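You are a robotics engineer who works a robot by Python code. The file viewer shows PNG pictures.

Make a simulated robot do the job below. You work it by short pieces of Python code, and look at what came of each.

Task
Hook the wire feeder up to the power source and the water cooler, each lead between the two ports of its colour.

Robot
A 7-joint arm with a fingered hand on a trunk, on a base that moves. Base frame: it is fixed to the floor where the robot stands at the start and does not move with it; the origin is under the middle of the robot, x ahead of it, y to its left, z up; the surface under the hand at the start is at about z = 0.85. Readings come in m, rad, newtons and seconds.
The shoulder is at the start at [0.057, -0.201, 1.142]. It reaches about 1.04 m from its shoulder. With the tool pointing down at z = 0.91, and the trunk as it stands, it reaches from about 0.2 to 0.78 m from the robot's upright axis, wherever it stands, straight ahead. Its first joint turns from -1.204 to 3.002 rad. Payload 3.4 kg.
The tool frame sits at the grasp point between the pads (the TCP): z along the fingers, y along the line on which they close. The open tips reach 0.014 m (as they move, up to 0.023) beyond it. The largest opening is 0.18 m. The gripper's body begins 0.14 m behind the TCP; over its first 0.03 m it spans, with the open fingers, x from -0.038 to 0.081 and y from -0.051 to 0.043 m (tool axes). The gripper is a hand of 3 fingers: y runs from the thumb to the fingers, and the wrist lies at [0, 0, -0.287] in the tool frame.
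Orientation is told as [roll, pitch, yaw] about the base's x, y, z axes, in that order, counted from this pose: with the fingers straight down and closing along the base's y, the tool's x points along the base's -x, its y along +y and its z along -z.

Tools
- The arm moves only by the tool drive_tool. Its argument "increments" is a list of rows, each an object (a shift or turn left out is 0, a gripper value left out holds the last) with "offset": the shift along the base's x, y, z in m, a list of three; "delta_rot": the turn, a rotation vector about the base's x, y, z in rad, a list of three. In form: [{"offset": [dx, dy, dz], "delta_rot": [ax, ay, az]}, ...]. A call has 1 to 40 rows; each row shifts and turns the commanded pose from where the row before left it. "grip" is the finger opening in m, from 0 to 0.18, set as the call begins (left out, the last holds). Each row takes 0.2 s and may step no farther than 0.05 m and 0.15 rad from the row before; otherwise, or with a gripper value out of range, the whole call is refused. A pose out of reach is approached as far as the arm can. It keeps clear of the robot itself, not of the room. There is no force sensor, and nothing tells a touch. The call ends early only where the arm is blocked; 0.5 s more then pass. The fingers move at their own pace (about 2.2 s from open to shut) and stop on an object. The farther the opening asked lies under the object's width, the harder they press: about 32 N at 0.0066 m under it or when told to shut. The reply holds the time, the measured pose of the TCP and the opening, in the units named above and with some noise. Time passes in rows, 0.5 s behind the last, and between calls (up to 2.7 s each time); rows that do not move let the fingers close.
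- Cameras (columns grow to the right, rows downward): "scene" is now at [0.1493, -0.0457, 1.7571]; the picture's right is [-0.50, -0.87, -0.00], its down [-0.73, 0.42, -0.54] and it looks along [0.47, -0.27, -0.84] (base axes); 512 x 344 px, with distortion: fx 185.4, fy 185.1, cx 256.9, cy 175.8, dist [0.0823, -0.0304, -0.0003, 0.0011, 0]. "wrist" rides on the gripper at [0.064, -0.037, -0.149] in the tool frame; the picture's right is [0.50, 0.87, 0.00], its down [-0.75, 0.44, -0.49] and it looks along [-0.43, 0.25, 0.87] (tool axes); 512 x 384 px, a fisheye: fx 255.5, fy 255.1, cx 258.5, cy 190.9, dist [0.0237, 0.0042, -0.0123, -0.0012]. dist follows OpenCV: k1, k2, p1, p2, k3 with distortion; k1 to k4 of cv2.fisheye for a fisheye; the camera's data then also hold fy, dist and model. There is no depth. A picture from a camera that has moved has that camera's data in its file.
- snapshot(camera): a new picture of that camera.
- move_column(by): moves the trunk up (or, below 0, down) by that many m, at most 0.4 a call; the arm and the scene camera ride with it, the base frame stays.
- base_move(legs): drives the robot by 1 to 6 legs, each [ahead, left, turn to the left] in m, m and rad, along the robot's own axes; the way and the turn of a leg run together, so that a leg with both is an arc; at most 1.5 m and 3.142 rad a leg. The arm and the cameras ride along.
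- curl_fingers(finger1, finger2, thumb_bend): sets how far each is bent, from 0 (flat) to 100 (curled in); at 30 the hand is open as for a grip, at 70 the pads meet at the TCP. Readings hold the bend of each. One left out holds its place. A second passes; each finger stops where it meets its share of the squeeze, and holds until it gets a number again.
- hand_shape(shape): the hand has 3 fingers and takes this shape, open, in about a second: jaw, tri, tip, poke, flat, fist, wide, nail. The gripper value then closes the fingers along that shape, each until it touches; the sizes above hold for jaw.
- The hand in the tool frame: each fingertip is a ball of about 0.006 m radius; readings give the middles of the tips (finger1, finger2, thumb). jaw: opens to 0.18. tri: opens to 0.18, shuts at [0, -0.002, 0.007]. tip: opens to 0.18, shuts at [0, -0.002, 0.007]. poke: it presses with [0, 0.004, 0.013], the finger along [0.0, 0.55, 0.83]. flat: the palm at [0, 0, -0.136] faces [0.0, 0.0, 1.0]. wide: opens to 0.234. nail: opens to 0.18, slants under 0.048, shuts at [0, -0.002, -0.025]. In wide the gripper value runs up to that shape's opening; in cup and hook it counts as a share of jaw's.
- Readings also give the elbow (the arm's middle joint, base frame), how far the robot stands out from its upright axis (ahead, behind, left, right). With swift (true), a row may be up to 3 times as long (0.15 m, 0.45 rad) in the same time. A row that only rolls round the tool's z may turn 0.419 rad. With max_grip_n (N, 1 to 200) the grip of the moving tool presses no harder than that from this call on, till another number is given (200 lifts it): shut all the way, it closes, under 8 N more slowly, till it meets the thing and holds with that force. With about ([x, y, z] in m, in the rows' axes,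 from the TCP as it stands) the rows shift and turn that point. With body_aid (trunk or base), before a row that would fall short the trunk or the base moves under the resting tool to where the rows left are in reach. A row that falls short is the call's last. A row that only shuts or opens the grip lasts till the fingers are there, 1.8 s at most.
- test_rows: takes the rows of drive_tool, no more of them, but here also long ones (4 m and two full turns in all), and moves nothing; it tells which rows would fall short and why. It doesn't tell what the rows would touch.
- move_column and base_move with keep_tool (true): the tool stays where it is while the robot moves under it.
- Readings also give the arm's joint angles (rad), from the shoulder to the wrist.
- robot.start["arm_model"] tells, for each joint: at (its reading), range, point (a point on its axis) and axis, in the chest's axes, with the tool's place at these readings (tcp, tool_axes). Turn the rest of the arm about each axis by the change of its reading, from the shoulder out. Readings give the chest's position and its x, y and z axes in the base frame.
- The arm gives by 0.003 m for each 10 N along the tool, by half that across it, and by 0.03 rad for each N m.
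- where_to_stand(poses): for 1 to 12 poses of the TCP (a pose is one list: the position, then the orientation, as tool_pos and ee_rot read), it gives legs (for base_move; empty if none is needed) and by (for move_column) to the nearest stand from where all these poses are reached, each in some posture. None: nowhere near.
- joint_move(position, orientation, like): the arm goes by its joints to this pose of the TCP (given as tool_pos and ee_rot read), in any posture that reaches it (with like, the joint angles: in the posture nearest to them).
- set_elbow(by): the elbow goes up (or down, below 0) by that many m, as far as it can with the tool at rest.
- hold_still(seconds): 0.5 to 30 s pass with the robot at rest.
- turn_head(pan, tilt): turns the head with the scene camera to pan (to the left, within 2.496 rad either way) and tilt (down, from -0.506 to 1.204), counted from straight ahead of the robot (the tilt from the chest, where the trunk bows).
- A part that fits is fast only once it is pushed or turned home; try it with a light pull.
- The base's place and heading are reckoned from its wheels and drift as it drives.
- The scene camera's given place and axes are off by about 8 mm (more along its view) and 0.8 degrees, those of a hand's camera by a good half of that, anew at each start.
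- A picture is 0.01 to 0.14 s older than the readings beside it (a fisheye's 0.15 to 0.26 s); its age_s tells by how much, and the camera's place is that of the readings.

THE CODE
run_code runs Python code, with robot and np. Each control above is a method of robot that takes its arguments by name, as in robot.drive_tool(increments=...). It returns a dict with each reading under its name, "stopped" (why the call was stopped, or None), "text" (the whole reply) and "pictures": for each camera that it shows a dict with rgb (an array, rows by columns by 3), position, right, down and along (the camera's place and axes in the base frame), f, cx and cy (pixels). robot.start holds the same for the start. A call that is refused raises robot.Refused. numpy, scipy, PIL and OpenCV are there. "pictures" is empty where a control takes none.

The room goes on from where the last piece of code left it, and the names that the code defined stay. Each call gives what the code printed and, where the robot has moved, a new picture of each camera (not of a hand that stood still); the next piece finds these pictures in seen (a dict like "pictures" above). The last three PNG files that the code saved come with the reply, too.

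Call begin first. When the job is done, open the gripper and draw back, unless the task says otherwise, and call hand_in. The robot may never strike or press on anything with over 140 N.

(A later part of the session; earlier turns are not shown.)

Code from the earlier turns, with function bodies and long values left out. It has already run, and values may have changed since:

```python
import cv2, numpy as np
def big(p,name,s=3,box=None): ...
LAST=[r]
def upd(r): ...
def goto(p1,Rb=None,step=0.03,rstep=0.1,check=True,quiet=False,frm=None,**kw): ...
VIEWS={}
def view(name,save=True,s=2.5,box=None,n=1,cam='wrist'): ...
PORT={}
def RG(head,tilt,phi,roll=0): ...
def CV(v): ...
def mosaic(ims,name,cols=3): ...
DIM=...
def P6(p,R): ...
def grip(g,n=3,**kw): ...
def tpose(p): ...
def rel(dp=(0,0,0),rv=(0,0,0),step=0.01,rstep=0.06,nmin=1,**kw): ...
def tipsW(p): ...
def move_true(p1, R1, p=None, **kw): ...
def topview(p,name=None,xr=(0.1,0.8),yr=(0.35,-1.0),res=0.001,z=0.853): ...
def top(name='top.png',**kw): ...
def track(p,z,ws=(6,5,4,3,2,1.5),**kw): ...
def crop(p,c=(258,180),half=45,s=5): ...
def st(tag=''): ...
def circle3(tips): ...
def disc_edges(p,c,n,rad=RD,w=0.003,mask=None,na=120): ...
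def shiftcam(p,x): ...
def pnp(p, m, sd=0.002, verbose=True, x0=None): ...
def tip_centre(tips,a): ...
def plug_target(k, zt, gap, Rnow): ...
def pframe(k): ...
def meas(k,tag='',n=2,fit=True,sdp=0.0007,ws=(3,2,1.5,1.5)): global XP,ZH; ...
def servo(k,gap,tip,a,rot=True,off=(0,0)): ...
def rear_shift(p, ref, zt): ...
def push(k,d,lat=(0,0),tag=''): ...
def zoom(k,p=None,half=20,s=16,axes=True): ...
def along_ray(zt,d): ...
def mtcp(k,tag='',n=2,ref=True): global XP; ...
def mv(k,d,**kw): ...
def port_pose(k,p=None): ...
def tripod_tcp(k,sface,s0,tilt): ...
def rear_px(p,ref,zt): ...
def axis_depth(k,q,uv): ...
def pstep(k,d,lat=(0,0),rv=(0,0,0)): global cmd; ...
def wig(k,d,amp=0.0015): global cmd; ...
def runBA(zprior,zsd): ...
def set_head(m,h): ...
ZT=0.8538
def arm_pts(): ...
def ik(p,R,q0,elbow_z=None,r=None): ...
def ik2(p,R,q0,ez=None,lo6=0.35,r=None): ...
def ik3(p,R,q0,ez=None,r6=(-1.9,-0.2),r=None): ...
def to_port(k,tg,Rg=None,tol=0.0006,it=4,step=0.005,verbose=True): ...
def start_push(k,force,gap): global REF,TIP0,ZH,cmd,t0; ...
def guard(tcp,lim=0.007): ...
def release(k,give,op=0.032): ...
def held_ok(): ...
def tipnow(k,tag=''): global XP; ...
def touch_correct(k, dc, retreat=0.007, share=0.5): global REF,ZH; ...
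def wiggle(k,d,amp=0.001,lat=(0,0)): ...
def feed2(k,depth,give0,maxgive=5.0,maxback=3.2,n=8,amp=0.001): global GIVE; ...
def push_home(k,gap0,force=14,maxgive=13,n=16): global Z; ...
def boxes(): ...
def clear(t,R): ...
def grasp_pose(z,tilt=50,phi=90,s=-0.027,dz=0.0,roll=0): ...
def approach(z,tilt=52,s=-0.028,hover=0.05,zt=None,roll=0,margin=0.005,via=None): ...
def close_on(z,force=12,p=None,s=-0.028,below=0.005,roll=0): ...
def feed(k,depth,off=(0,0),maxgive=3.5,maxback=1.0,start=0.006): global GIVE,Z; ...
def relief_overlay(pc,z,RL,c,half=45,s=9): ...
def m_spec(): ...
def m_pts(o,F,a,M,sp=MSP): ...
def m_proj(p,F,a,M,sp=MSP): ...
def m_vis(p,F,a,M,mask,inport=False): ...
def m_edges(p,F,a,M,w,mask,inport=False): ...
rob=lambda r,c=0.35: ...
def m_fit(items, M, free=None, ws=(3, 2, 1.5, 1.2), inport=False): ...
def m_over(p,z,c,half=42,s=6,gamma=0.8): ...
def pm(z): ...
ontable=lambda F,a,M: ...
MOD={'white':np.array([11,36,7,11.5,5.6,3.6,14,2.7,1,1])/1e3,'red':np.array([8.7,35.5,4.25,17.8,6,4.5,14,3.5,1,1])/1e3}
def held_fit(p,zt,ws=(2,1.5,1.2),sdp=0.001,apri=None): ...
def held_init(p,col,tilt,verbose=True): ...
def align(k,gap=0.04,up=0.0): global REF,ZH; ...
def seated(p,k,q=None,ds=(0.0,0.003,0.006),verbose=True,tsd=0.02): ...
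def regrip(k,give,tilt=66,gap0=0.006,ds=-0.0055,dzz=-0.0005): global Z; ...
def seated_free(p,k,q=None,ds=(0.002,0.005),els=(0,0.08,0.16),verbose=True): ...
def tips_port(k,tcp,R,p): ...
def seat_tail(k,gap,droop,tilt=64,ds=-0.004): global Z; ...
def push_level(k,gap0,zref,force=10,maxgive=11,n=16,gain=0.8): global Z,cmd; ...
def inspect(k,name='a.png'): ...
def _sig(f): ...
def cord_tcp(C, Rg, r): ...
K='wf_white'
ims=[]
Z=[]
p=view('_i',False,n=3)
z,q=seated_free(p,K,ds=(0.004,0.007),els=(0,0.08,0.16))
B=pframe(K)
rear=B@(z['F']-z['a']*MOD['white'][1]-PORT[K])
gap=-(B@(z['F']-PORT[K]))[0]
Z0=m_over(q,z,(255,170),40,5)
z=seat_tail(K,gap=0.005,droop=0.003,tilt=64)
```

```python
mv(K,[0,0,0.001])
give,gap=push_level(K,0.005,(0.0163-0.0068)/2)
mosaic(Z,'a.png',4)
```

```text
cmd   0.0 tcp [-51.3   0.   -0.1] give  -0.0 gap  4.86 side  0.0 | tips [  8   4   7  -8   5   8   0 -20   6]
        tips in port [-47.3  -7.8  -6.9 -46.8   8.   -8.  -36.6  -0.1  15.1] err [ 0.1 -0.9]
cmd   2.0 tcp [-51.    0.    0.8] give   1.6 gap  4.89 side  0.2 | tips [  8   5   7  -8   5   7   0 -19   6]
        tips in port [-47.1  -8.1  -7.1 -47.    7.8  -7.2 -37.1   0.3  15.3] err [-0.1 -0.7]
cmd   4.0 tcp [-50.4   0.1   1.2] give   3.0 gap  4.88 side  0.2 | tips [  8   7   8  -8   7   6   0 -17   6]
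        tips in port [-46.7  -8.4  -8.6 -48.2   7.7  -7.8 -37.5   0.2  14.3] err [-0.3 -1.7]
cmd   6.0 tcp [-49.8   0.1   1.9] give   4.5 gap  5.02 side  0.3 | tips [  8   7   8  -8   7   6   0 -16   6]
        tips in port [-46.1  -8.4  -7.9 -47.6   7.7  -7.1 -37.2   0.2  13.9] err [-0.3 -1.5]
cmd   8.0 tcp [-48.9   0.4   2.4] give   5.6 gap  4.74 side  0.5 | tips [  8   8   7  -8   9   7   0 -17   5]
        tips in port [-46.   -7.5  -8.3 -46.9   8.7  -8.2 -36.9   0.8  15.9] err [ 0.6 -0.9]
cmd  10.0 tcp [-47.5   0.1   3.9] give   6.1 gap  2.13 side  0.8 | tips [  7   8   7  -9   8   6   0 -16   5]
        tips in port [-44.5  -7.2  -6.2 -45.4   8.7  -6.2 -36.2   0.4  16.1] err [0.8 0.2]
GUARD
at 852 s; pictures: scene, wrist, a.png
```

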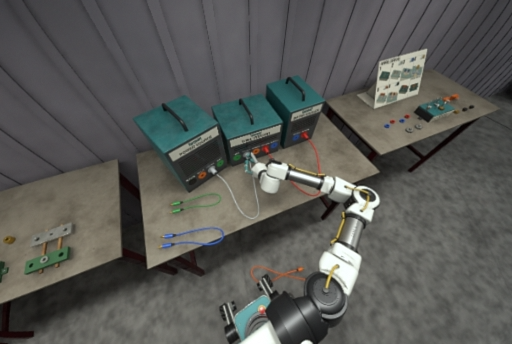

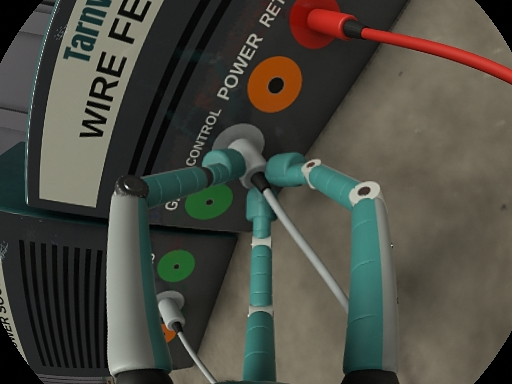

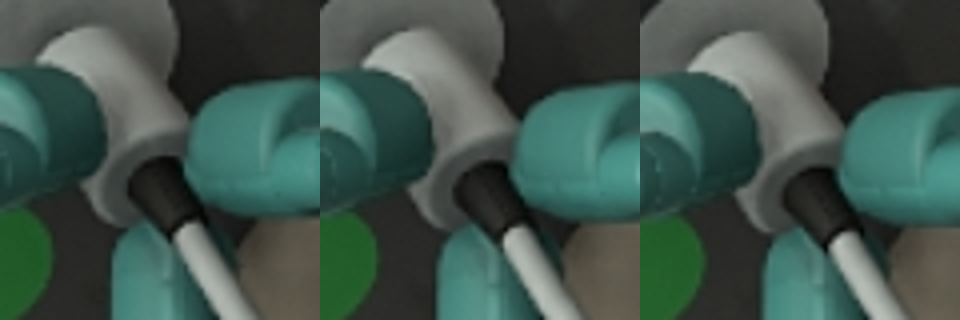

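```python
for i in range(3):
    tcp,give,gap=pstep(K,0.0015,(-0.0003,0) if i==0 else (0,0))
    p=VIEWS['_i']; _,R,q,_=port_pose(K,p); print(np.round(tips_port(K,tcp,R,p)*1000,1).ravel())
    if give>8.5: break
mosaic([crop(p,(255,170),40,5)],'a.png')
```

```text
cmd  11.5 tcp [-44.6  -0.2   4.1] give   4.8 gap -1.17 side  0.8 | tips [  7   8   7  -7   8   7   0 -16   5]
[-41.6  -7.5  -6.  -41.8   7.1  -6.8 -33.3   0.1  16.3]
cmd  13.0 tcp [-44.5  -0.1   4. ] give   6.2 gap -1.28 side  0.7 | tips [  7   8   7  -8   8   7   0 -16   5]
[-41.5  -7.4  -6.1 -41.6   7.9  -6.1 -33.2   0.1  16.2]
cmd  14.5 tcp [-44.4  -0.1   4. ] give   7.5 gap -1.19 side  0.7 | tips [  7   8   7  -7   9   7   0 -16   5]
[-41.4  -7.4  -6.1 -42.    7.1  -7.1 -33.    0.1  16.2]
at 854 s; pictures: scene, wrist, a.png
```

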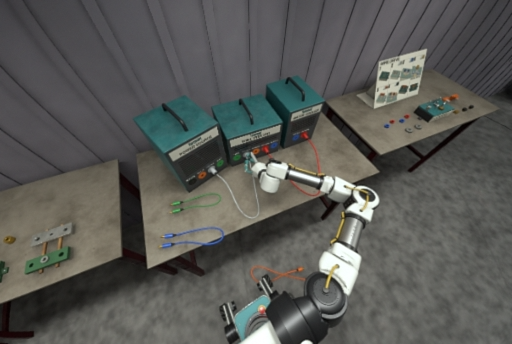

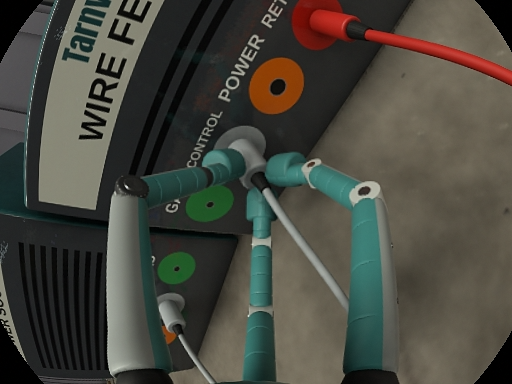

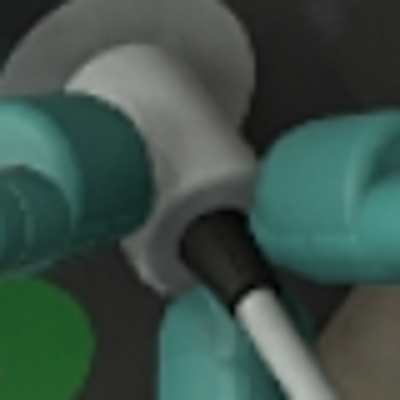

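```python
release(K,give,op=0.038); inspect(K); top('top.png')
```

```text
wf_white front face [-0.08  0.4   1.21] rear [-35.58   0.35   0.25] rms 0.25 79
at 862 s; pictures: scene, wrist, a.png, top.png
```

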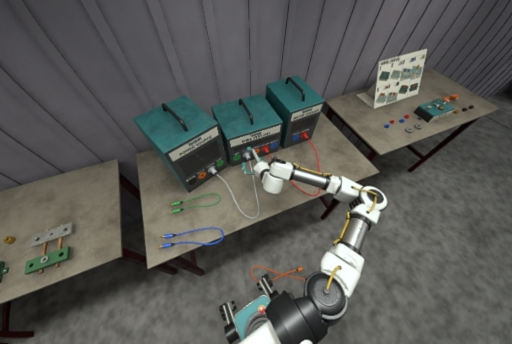

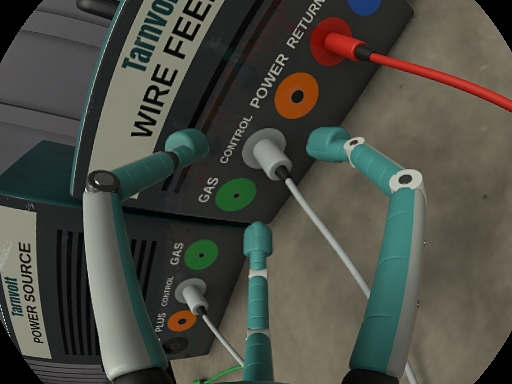

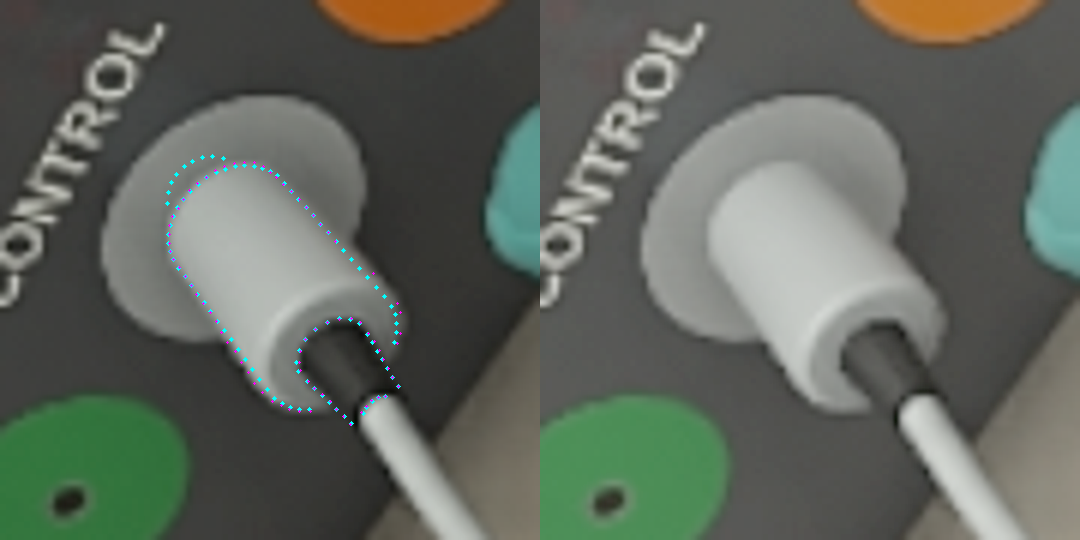

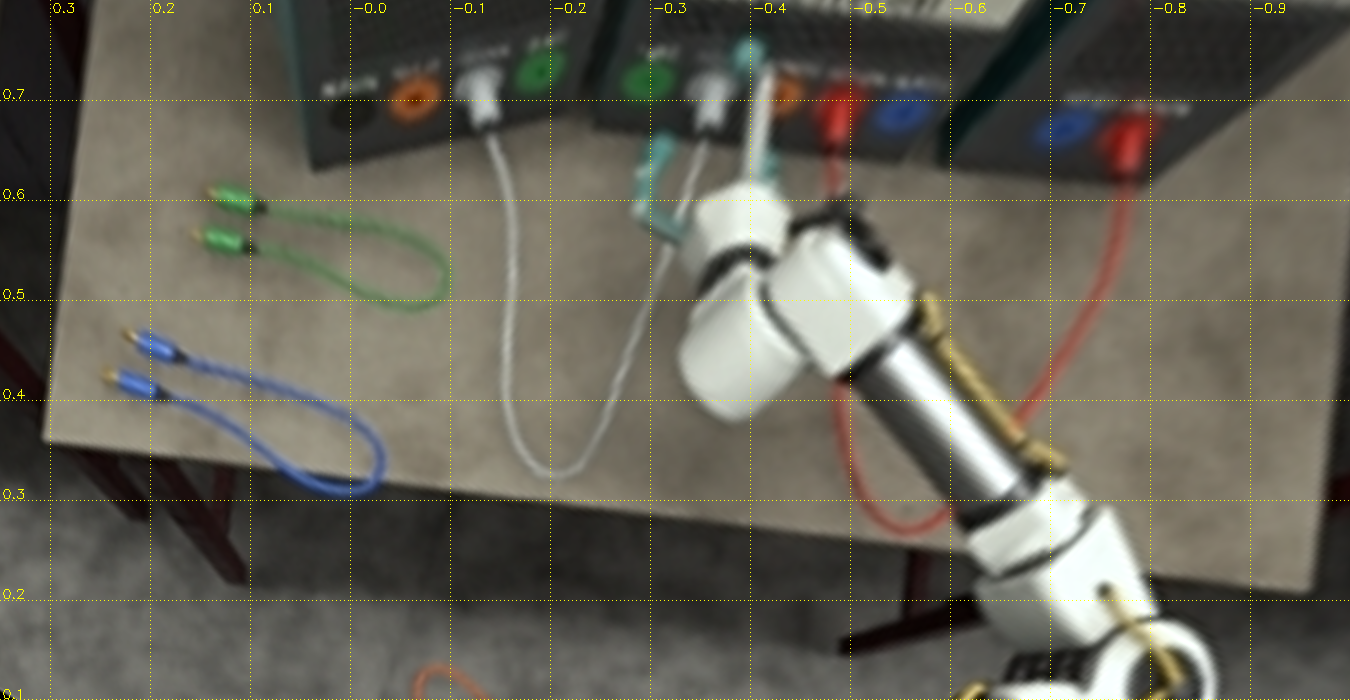

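```python
q0=LAST[0]['joint angles']
for name,seq in dict(
 vert0=[((0.345,-0.03,0.865),RG(-20,0,0)),((0.43,0.15,1.25),RG(-20,0,0)),((0.58,-0.6,1.25),RG(-95,0,0)),((0.3,-0.58,0.88),RG(-95,0,0))],
 vert180=[((0.345,-0.03,0.865),RG(-20,0,180)),((0.43,0.15,1.25),RG(-20,0,180)),((0.58,-0.6,1.25),RG(-95,0,180)),((0.3,-0.58,0.88),RG(-95,0,180))],
 t30=[((0.345,-0.03,0.865),RG(-20,30,90)),((0.43,0.15,1.25),RG(-20,45,90)),((0.58,-0.6,1.25),RG(-80,45,90)),((0.3,-0.58,0.88),RG(-80,30,90))],
 mix=[((0.345,-0.03,0.865),RG(70,5,90)),((0.43,0.12,1.25),RG(50,55,90)),((0.58,-0.6,1.25),RG(-5,55,90)),((0.32,-0.58,0.88),RG(-5,10,90))]).items():
    q=q0; print(name)
    for t,R in seq:
        q,e,pts=ik2(np.array(t),R,q,ez=1.2); print('  ',np.round(q,2),round(e,3),np.round(pts[3],2))
```

```text
vert0
   [ 1.26  0.52 -1.01  1.77 -1.83  1.93  2.92] 4.711 [ 0.26 -0.37  1.01]
   [ 2.45 -0.2  -2.06  0.52 -0.67  1.93  2.63] 0.118 [ 0.21 -0.1   1.39]
   [ 2.35  0.6  -2.49  0.11 -1.    1.85  2.64] 8.463 [ 0.21 -0.4   1.32]
   [-0.03  2.16 -0.5   1.59 -0.87  1.01  2.92] 0.204 [-0.01 -0.53  1.34]
vert180
   [ 1.87  0.55 -1.78  1.84 -1.45  1.43  0.05] 0.0 [ 0.27 -0.38  1.2 ]
   [ 2.45 -0.2  -2.06  0.52 -0.67  1.93 -0.51] 0.118 [ 0.21 -0.1   1.39]
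   [ 2.35  0.6  -2.49  0.11 -1.    1.85 -0.51] 8.464 [ 0.21 -0.4   1.32]
   [ 0.46  1.74 -0.45  1.55 -1.41  1.46 -0.  ] 0.0 [-0.06 -0.58  1.2 ]
t30
   [ 1.86  0.38 -1.74  2.15 -1.95  1.67  2.11] 0.0 [ 0.3  -0.32  1.2 ]
   [ 2.38 -0.1  -1.42  1.23 -1.75  1.93  1.56] 0.109 [ 0.22 -0.13  1.39]
   [ 2.07  0.65 -1.1   0.7  -2.78  1.92  0.95] 0.075 [ 0.23 -0.41  1.28]
   [ 0.28  1.72 -0.23  1.96 -1.97  1.55  1.78] 0.0 [-0.04 -0.58  1.2 ]
mix
   [ 1.88  0.62 -1.79  1.9  -1.46  1.34  0.04] 0.0 [ 0.26 -0.4   1.2 ]
   [ 1.79  0.44 -0.85  1.8  -1.76  1.44  0.47] 0.0 [ 0.29 -0.35  1.2 ]
   [ 2.02  1.28 -1.21  1.15 -1.7   1.27 -0.08] 0.0 [ 0.06 -0.56  1.2 ]
   [ 0.82  1.77 -0.81  1.64 -1.43  1.28  0.01] 0.0 [-0.08 -0.58  1.2 ]
at 862 s; pictures: none, as the robot has not moved
```

```python
grip(0.04)
goto([0.50,-0.28,1.02],RG(5,40,90),step=0.025,rstep=0.08)
goto([0.37,-0.03,0.96],RG(70,8,90),step=0.025,rstep=0.08)
print(LAST[0]['elbow'])
p=view('b1',True,n=2); topview(CV(p),'top.png',xr=(0.25,0.55),yr=(0.3,-0.15),res=0.0004,z=ZT+0.003)
```

```text
at [ 0.4996 -0.2807  1.0197] err mm [-0.4 -0.7 -0.3] rot err [0.002 0.    0.002] q [1.632, 1.23, -1.15, 2.0, -1.873, 1.361, 0.668]
at [ 0.368  -0.0298  0.9624] err mm [-2.   0.2  2.4] rot err [ 0.003 -0.001 -0.001] q [1.712, 0.616, -1.312, 1.829, -1.491, 1.686, 0.002]
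[0.2675, -0.3983, 1.1596]
at 870 s; pictures: scene, wrist, b1.png, top.png
```

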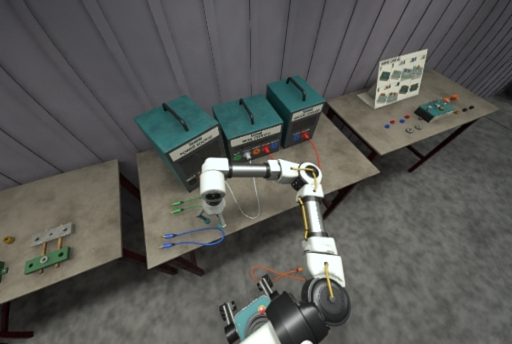

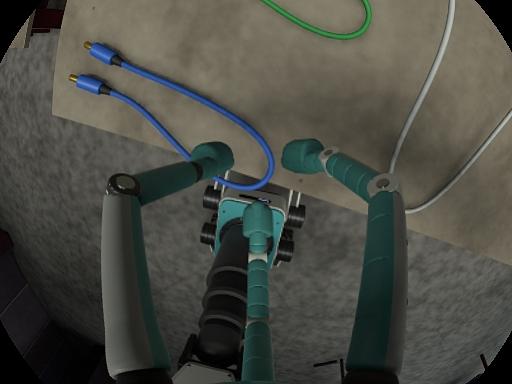

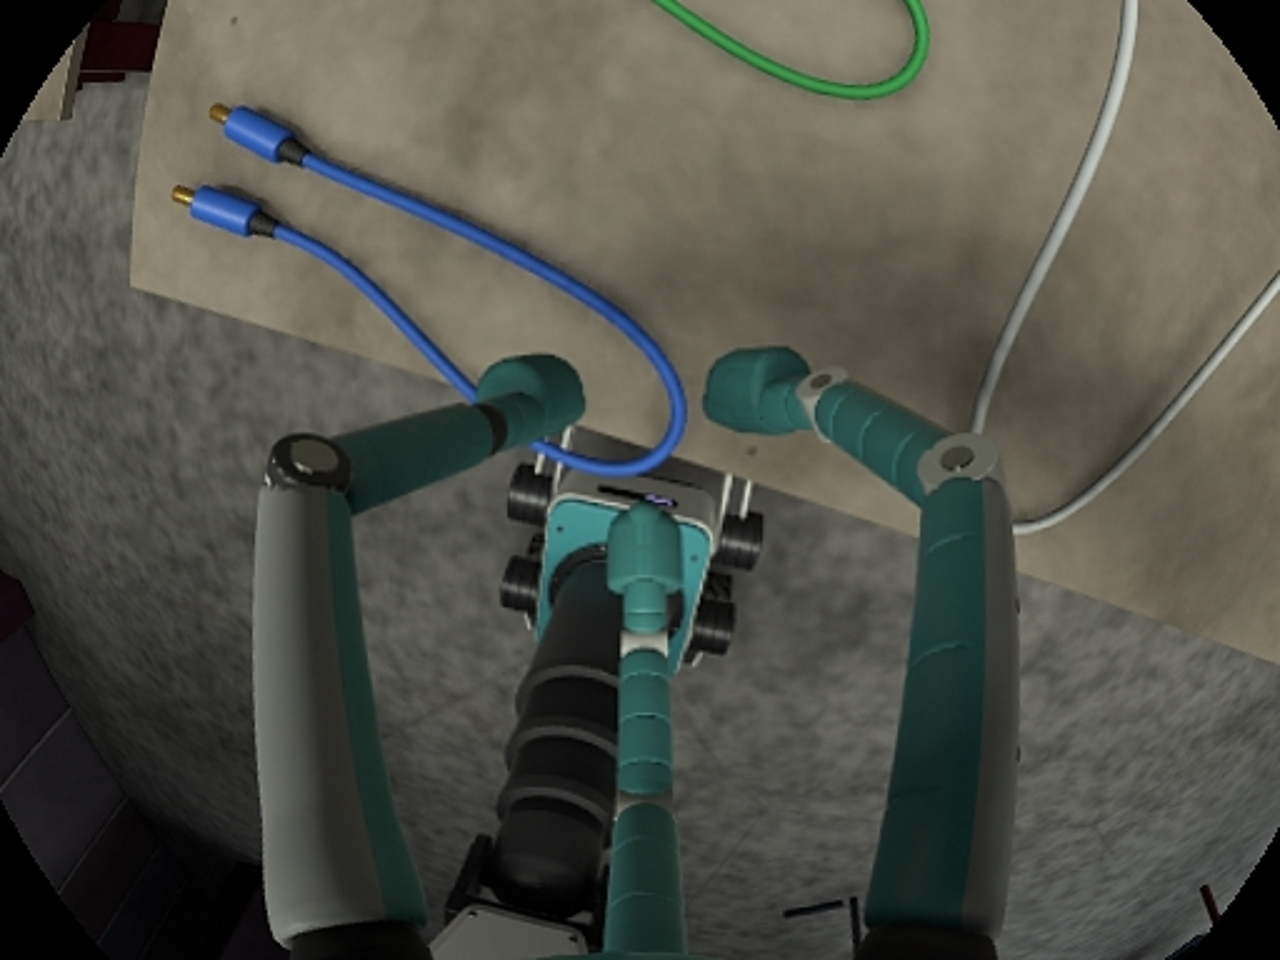

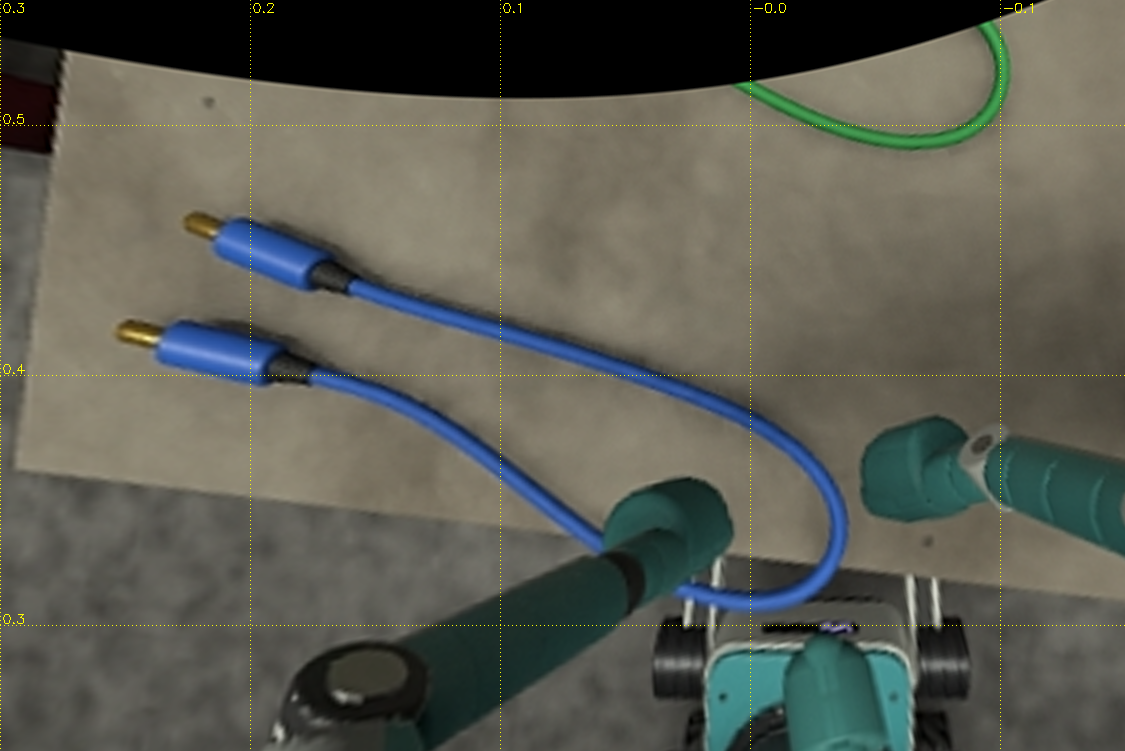

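```python
def cord_pinch(C,head,zsurf=None,force=10,op=0.03,lift=0.015):
    global ims
    zs_=ZT if zsurf is None else zsurf
    Rg=RG(head,0,90); g=np.array([C[0],C[1],zs_+0.0045+0.007])+Rg@np.array([0,0.002,0])
    grip(op,max_grip_n=8); ims=[]
    goto(g+[0,0,0.03],Rg,step=0.015,rstep=0.06,quiet=True)
    p=view('_s',False); move_true(g+[0,0,0.010],Rg,p,step=0.005); p=st('hover')
    return g,Rg,p
def cord_close(g,Rg,zsurf=None,force=10,lift=0.015):
    zs_=ZT if zsurf is None else zsurf
    p=view('_s',False); t,R=tpose(p); tz=tipsW(p)[:,2]
    rel([g[0]-t[0],g[1]-t[1],zs_+0.0052-tz.min()],step=0.003); st('low')
    grip(0.012,max_grip_n=8); p=st('part'); tz=tipsW(p)[:,2]
    d=zs_+0.0044-tz.mean()
    if abs(d)>0.0004: rel([0,0,d],step=0.003)
    grip(0.0,n=1,max_grip_n=force); st('shut')
    rel([0,0,lift],step=0.004); return st('lift')
g,Rg,p=cord_pinch((0.341,-0.0355),88)
mosaic(ims,'a.png')
```

```text
hover tcp [ 0.3405 -0.0361  0.8761] tips [ 17.3  10.8   7.2 -19.2  10.8   8.3   0.  -21.2   7. ] tipz [0.869  0.8678 0.8691] op 0.0303
at 875 s; pictures: scene, wrist, a.png
```

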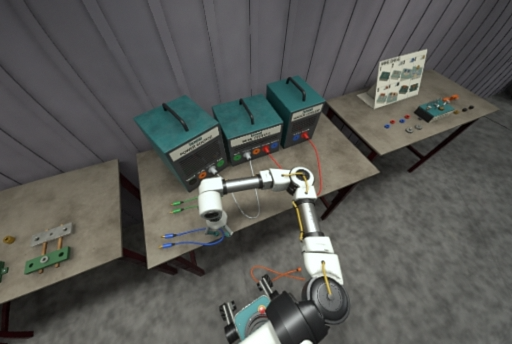

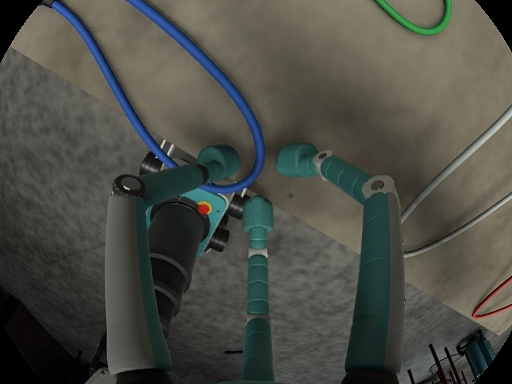

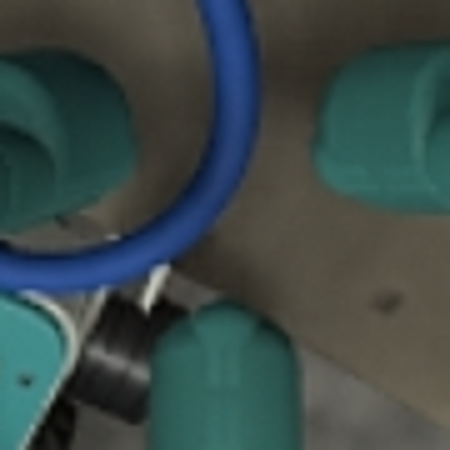

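```python
p=cord_close(g,Rg); mosaic(ims,'a.png')
```

```text
low tcp [ 0.3413 -0.0382  0.8672] tips [ 17.3  10.8   7.2 -19.2  10.8   8.3   0.  -21.2   7. ] tipz [0.8601 0.8589 0.8602] op 0.0303
part tcp [ 0.3413 -0.0382  0.8672] tips [ 11.4   6.5   7.6 -11.7   6.6   7.5   0.9 -12.3   7.8] tipz [0.8596 0.8597 0.8594] op 0.011
shut tcp [ 0.3418 -0.0382  0.8671] tips [ 7.8  4.6  8.8 -8.7  5.9  8.8  0.2 -8.2  7.9] tipz [0.8583 0.8583 0.8592] op 0.0001
lift tcp [ 0.3419 -0.0392  0.8808] tips [ 7.8  4.6  8.8 -8.7  5.9  8.8  0.2 -8.2  7.9] tipz [0.872  0.872  0.8729] op 0.0001
at 883 s; pictures: scene, wrist, a.png
```

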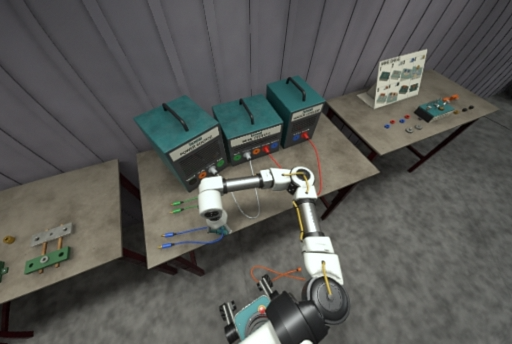

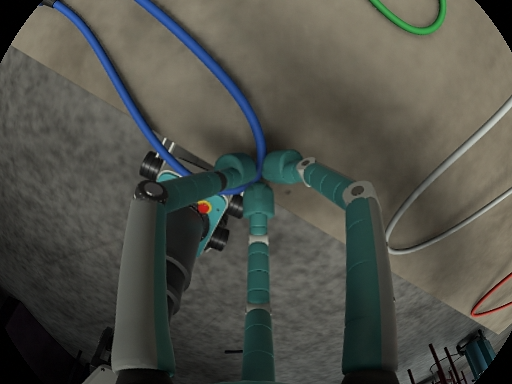

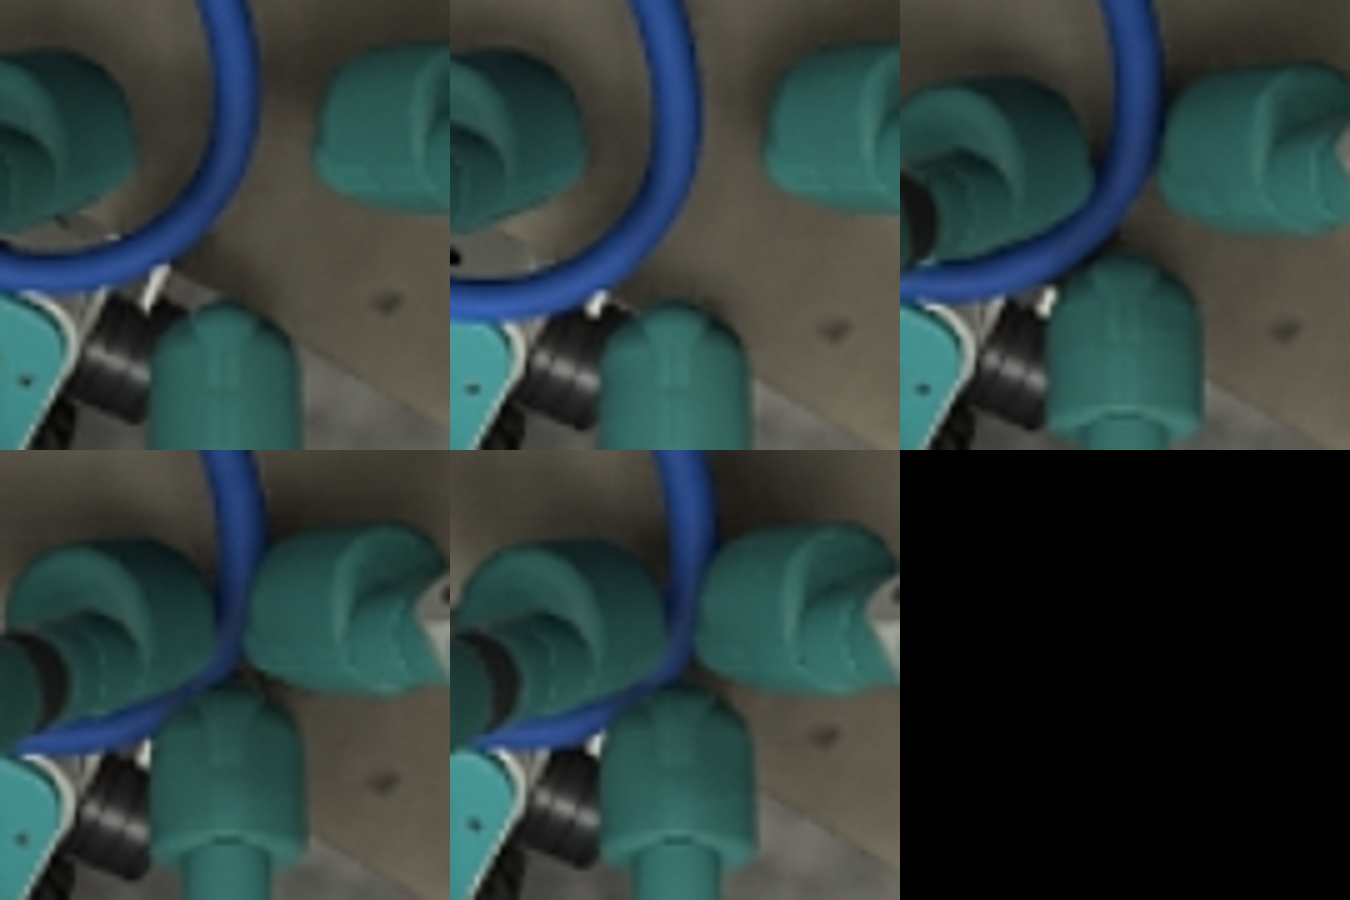

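```python
ims=[]
goto([0.385,-0.005,0.97],RG(78,8,90),step=0.012,rstep=0.05); st('a')
goto([0.41,0.06,1.06],RG(68,22,90),step=0.012,rstep=0.05); p=st('b')
mosaic(ims,'a.png')
```

```text
at [ 0.3812 -0.0041  0.9712] err mm [-3.8  0.9  1.2] rot err [ 0.006 -0.001 -0.003] q [1.719, 0.539, -1.312, 1.735, -1.485, 1.693, -0.152]
a tcp [ 0.3826 -0.0042  0.971 ] tips [ 7.8  4.6  8.8 -8.4  5.8  9.   0.2 -8.2  7.9] tipz [0.9616 0.9613 0.9643] op 0.0001
at [0.4105 0.0601 1.06  ] err mm [0.5 0.1 0. ] rot err [-0.002  0.004  0.   ] q [1.778, 0.483, -1.199, 1.665, -1.463, 1.588, 0.028]
b tcp [0.4104 0.0602 1.0575] tips [ 8.3  6.   8.9 -8.4  5.8  9.   0.2 -8.2  7.9] tipz [1.047  1.047  1.0532] op 0.0001
at 890 s; pictures: scene, wrist, a.png
```

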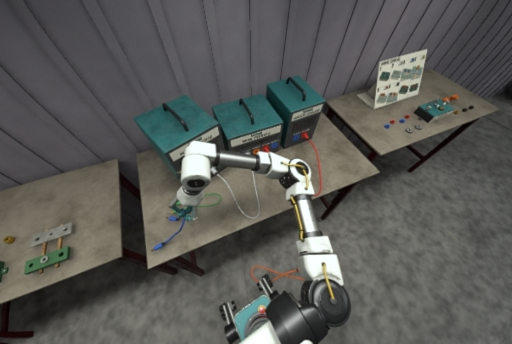

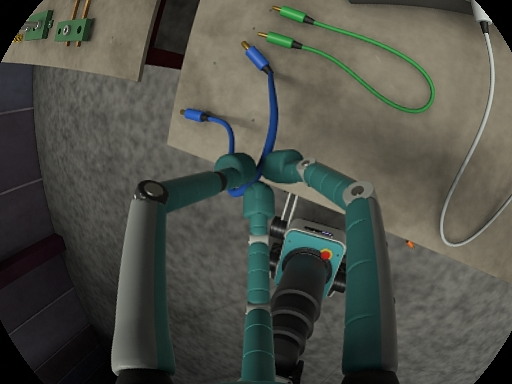

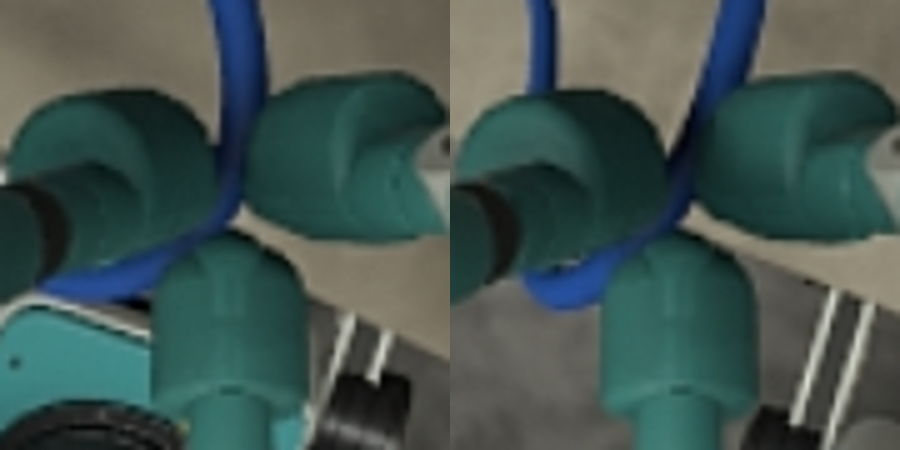

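```python
ims=[]
goto([0.41,0.11,1.14],RG(62,30,90),step=0.012,rstep=0.05); st('a')
goto([0.41,0.11,1.235],RG(52,42,90),step=0.012,rstep=0.05); upd(robot.hold_still(seconds=1.5)); p=st('b')
mosaic(ims,'a.png'); big(p,'h.png',2)
```

```text
at [0.4103 0.1101 1.1404] err mm [0.3 0.1 0.4] rot err [-0.004 -0.005  0.   ] q [1.88, 0.401, -1.136, 1.627, -1.471, 1.552, 0.206]
a tcp [0.4085 0.1081 1.1399] tips [ 6.8  5.8  8.4 -8.5  4.7  8.3  0.2 -8.2  7.9] tipz [1.1298 1.1304 1.1372] op 0.0001
at [0.4093 0.1098 1.2324] err mm [-0.7 -0.2 -2.6] rot err [-0.004  0.003  0.003] q [2.026, 0.445, -1.08, 1.66, -1.487, 1.485, 0.419]
b tcp [0.4089 0.1095 1.2335] tips [ 5.9  5.8  8.5 -8.5  4.7  8.3  0.2 -8.2  7.9] tipz [1.2233 1.2242 1.2331] op 0.0001
at 899 s; pictures: scene, wrist, a.png, h.png
```

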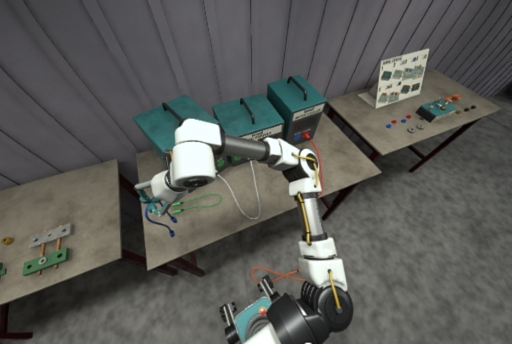

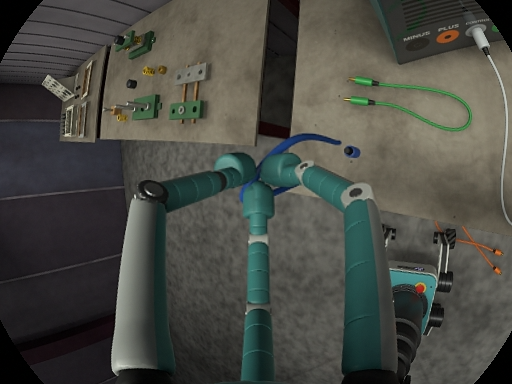

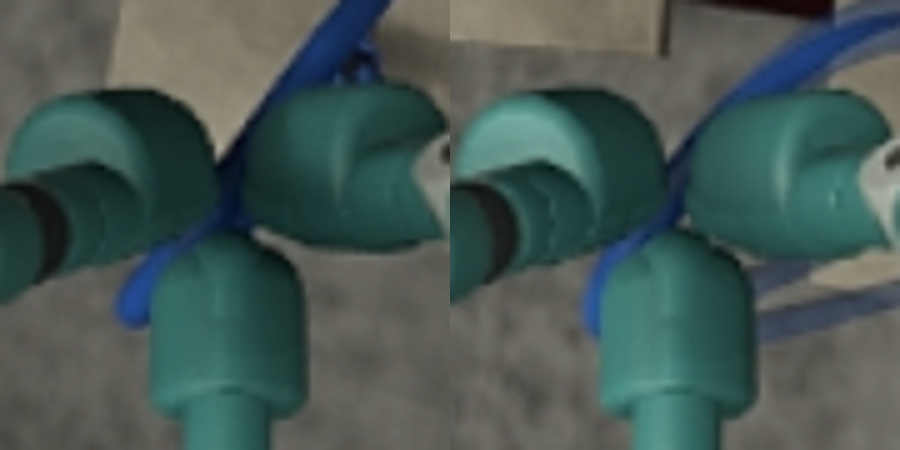

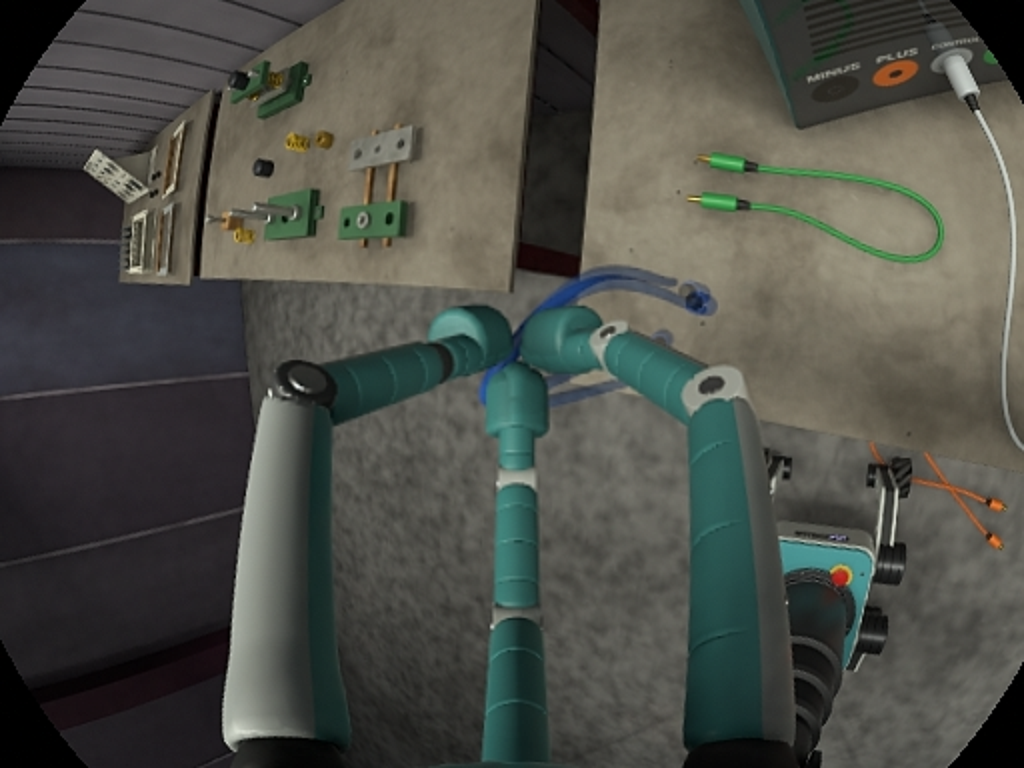

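```python
ims=[]
goto([0.44,-0.22,1.24],RG(22,44,90),step=0.012,rstep=0.04); st('a')
goto([0.49,-0.61,1.23],RG(-4,44,90),step=0.012,rstep=0.04); upd(robot.hold_still(seconds=4)); p=st('b')
print(LAST[0]['elbow'])
big(p,'h.png',2); top('top.png')
```

```text
at [ 0.4399 -0.2213  1.2418] err mm [-0.1 -1.3  1.8] rot err [ 0.     0.002 -0.003] q [2.108, 1.073, -1.061, 1.794, -1.482, 1.646, 0.415]
a tcp [ 0.4399 -0.2221  1.2426] tips [ 1.5  3.8  6.3 -6.9  4.9  8.   0.5 -8.4  8.9] tipz [1.2354 1.2334 1.2419] op 0.0001
at [ 0.4894 -0.6109  1.2281] err mm [-0.6 -0.9 -1.9] rot err [0.004 0.001 0.004] q [2.012, 1.349, -1.023, 1.23, -1.742, 1.62, -0.106]
b tcp [ 0.4888 -0.6105  1.2276] tips [ 1.5  3.8  6.3 -6.3  5.4  7.8  0.5 -8.4  8.9] tipz [1.2204 1.2183 1.2271] op 0.0001
[0.0421, -0.5701, 1.1795]
at 927 s; pictures: scene, wrist, h.png, top.png
```

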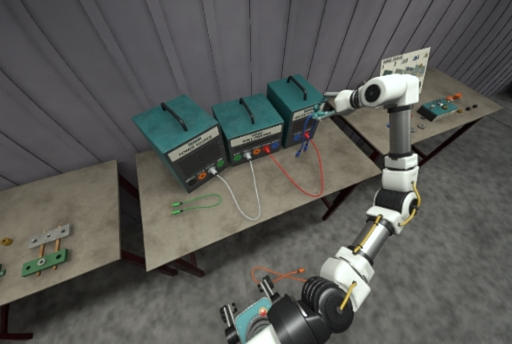

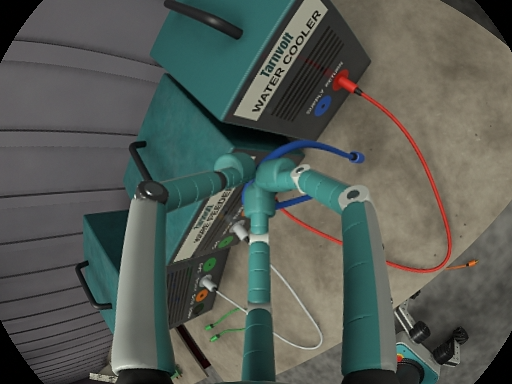

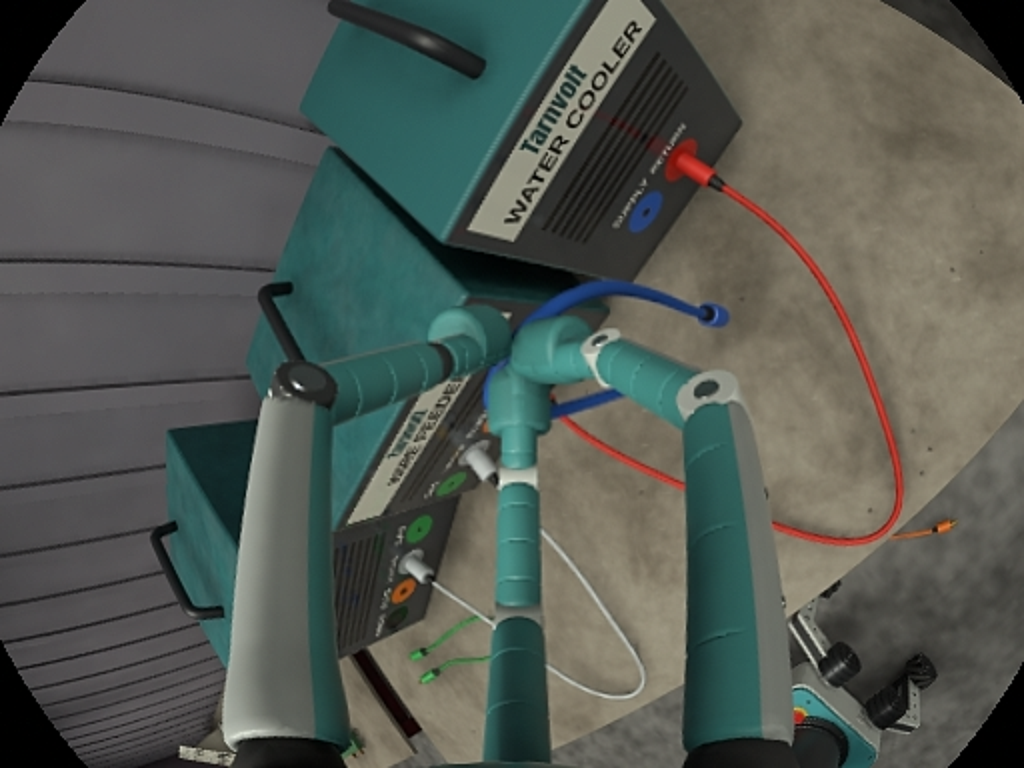

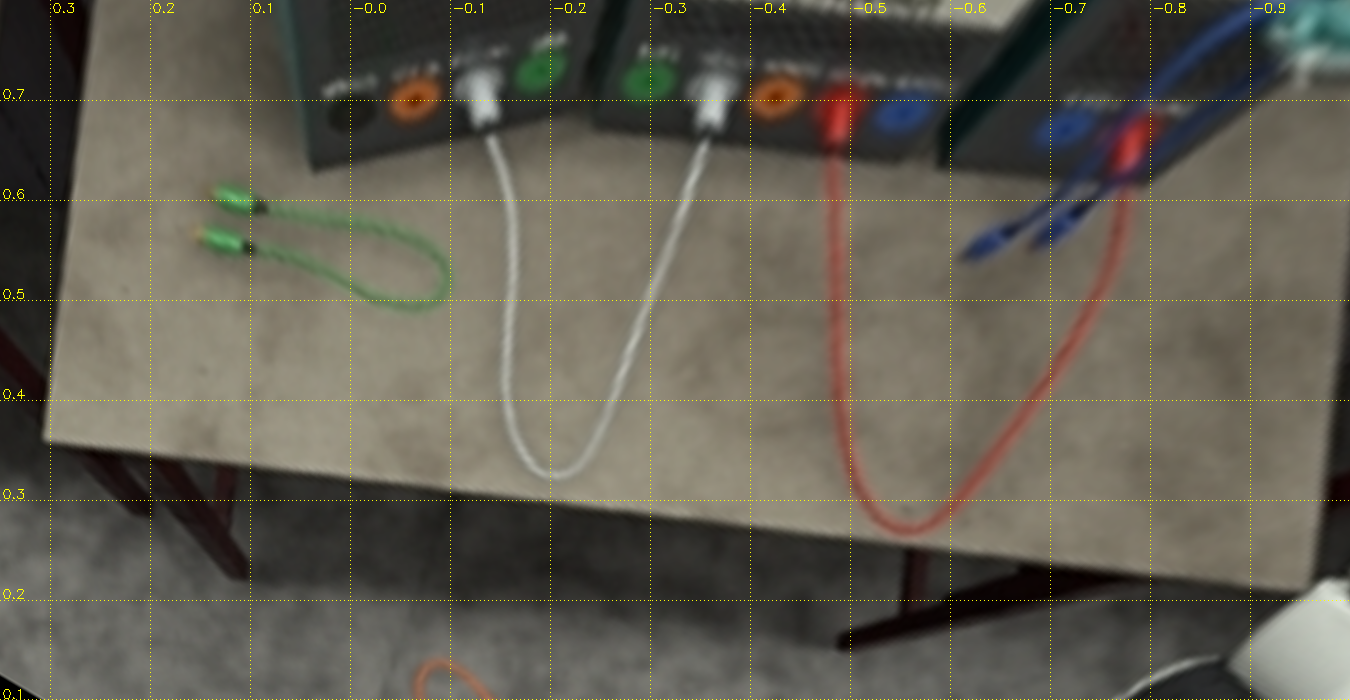

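```python
ims=[]
goto([0.545,-0.615,1.178],RG(-4,38,90),step=0.008,rstep=0.03); p=st('a'); big(p,'h.png',2)
goto([0.47,-0.615,1.14],RG(-4,32,90),step=0.008,rstep=0.03); st('b')
goto([0.40,-0.612,1.07],RG(-4,24,90),step=0.008,rstep=0.03); p=st('c'); big(p,'h2.png',2)
mosaic(ims,'a.png')
```

```text
at [ 0.5443 -0.6144  1.1798] err mm [-0.7  0.6  1.8] rot err [-0.004 -0.003 -0.002] q [1.981, 1.23, -1.124, 1.058, -1.772, 1.567, -0.154]
a tcp [ 0.5452 -0.616   1.1798] tips [ 0.8  4.7  5.4 -7.1  5.   7.6  0.1 -8.   7.3] tipz [1.1726 1.1707 1.179 ] op 0.0001
at [ 0.469  -0.6151  1.1385] err mm [-1.  -0.1 -1.5] rot err [ 0.008 -0.001  0.001] q [1.929, 1.386, -1.117, 1.244, -1.705, 1.665, -0.106]
b tcp [ 0.4686 -0.6167  1.1399] tips [ 1.1  3.1  6.5 -6.1  5.2  7.8  0.6 -7.8  9.3] tipz [1.1327 1.1306 1.1362] op 0.0001
at [ 0.3996 -0.6121  1.0703] err mm [-0.4 -0.1  0.3] rot err [ 0.001  0.004 -0.002] q [1.827, 1.541, -1.148, 1.419, -1.634, 1.696, -0.066]
c tcp [ 0.3992 -0.612   1.0721] tips [ 1.1  3.1  6.5 -6.1  5.2  7.8  0.6 -7.8  9.3] tipz [1.0649 1.0628 1.0667] op 0.0001
at 940 s; pictures: scene, wrist, h.png, h2.png, a.png
```

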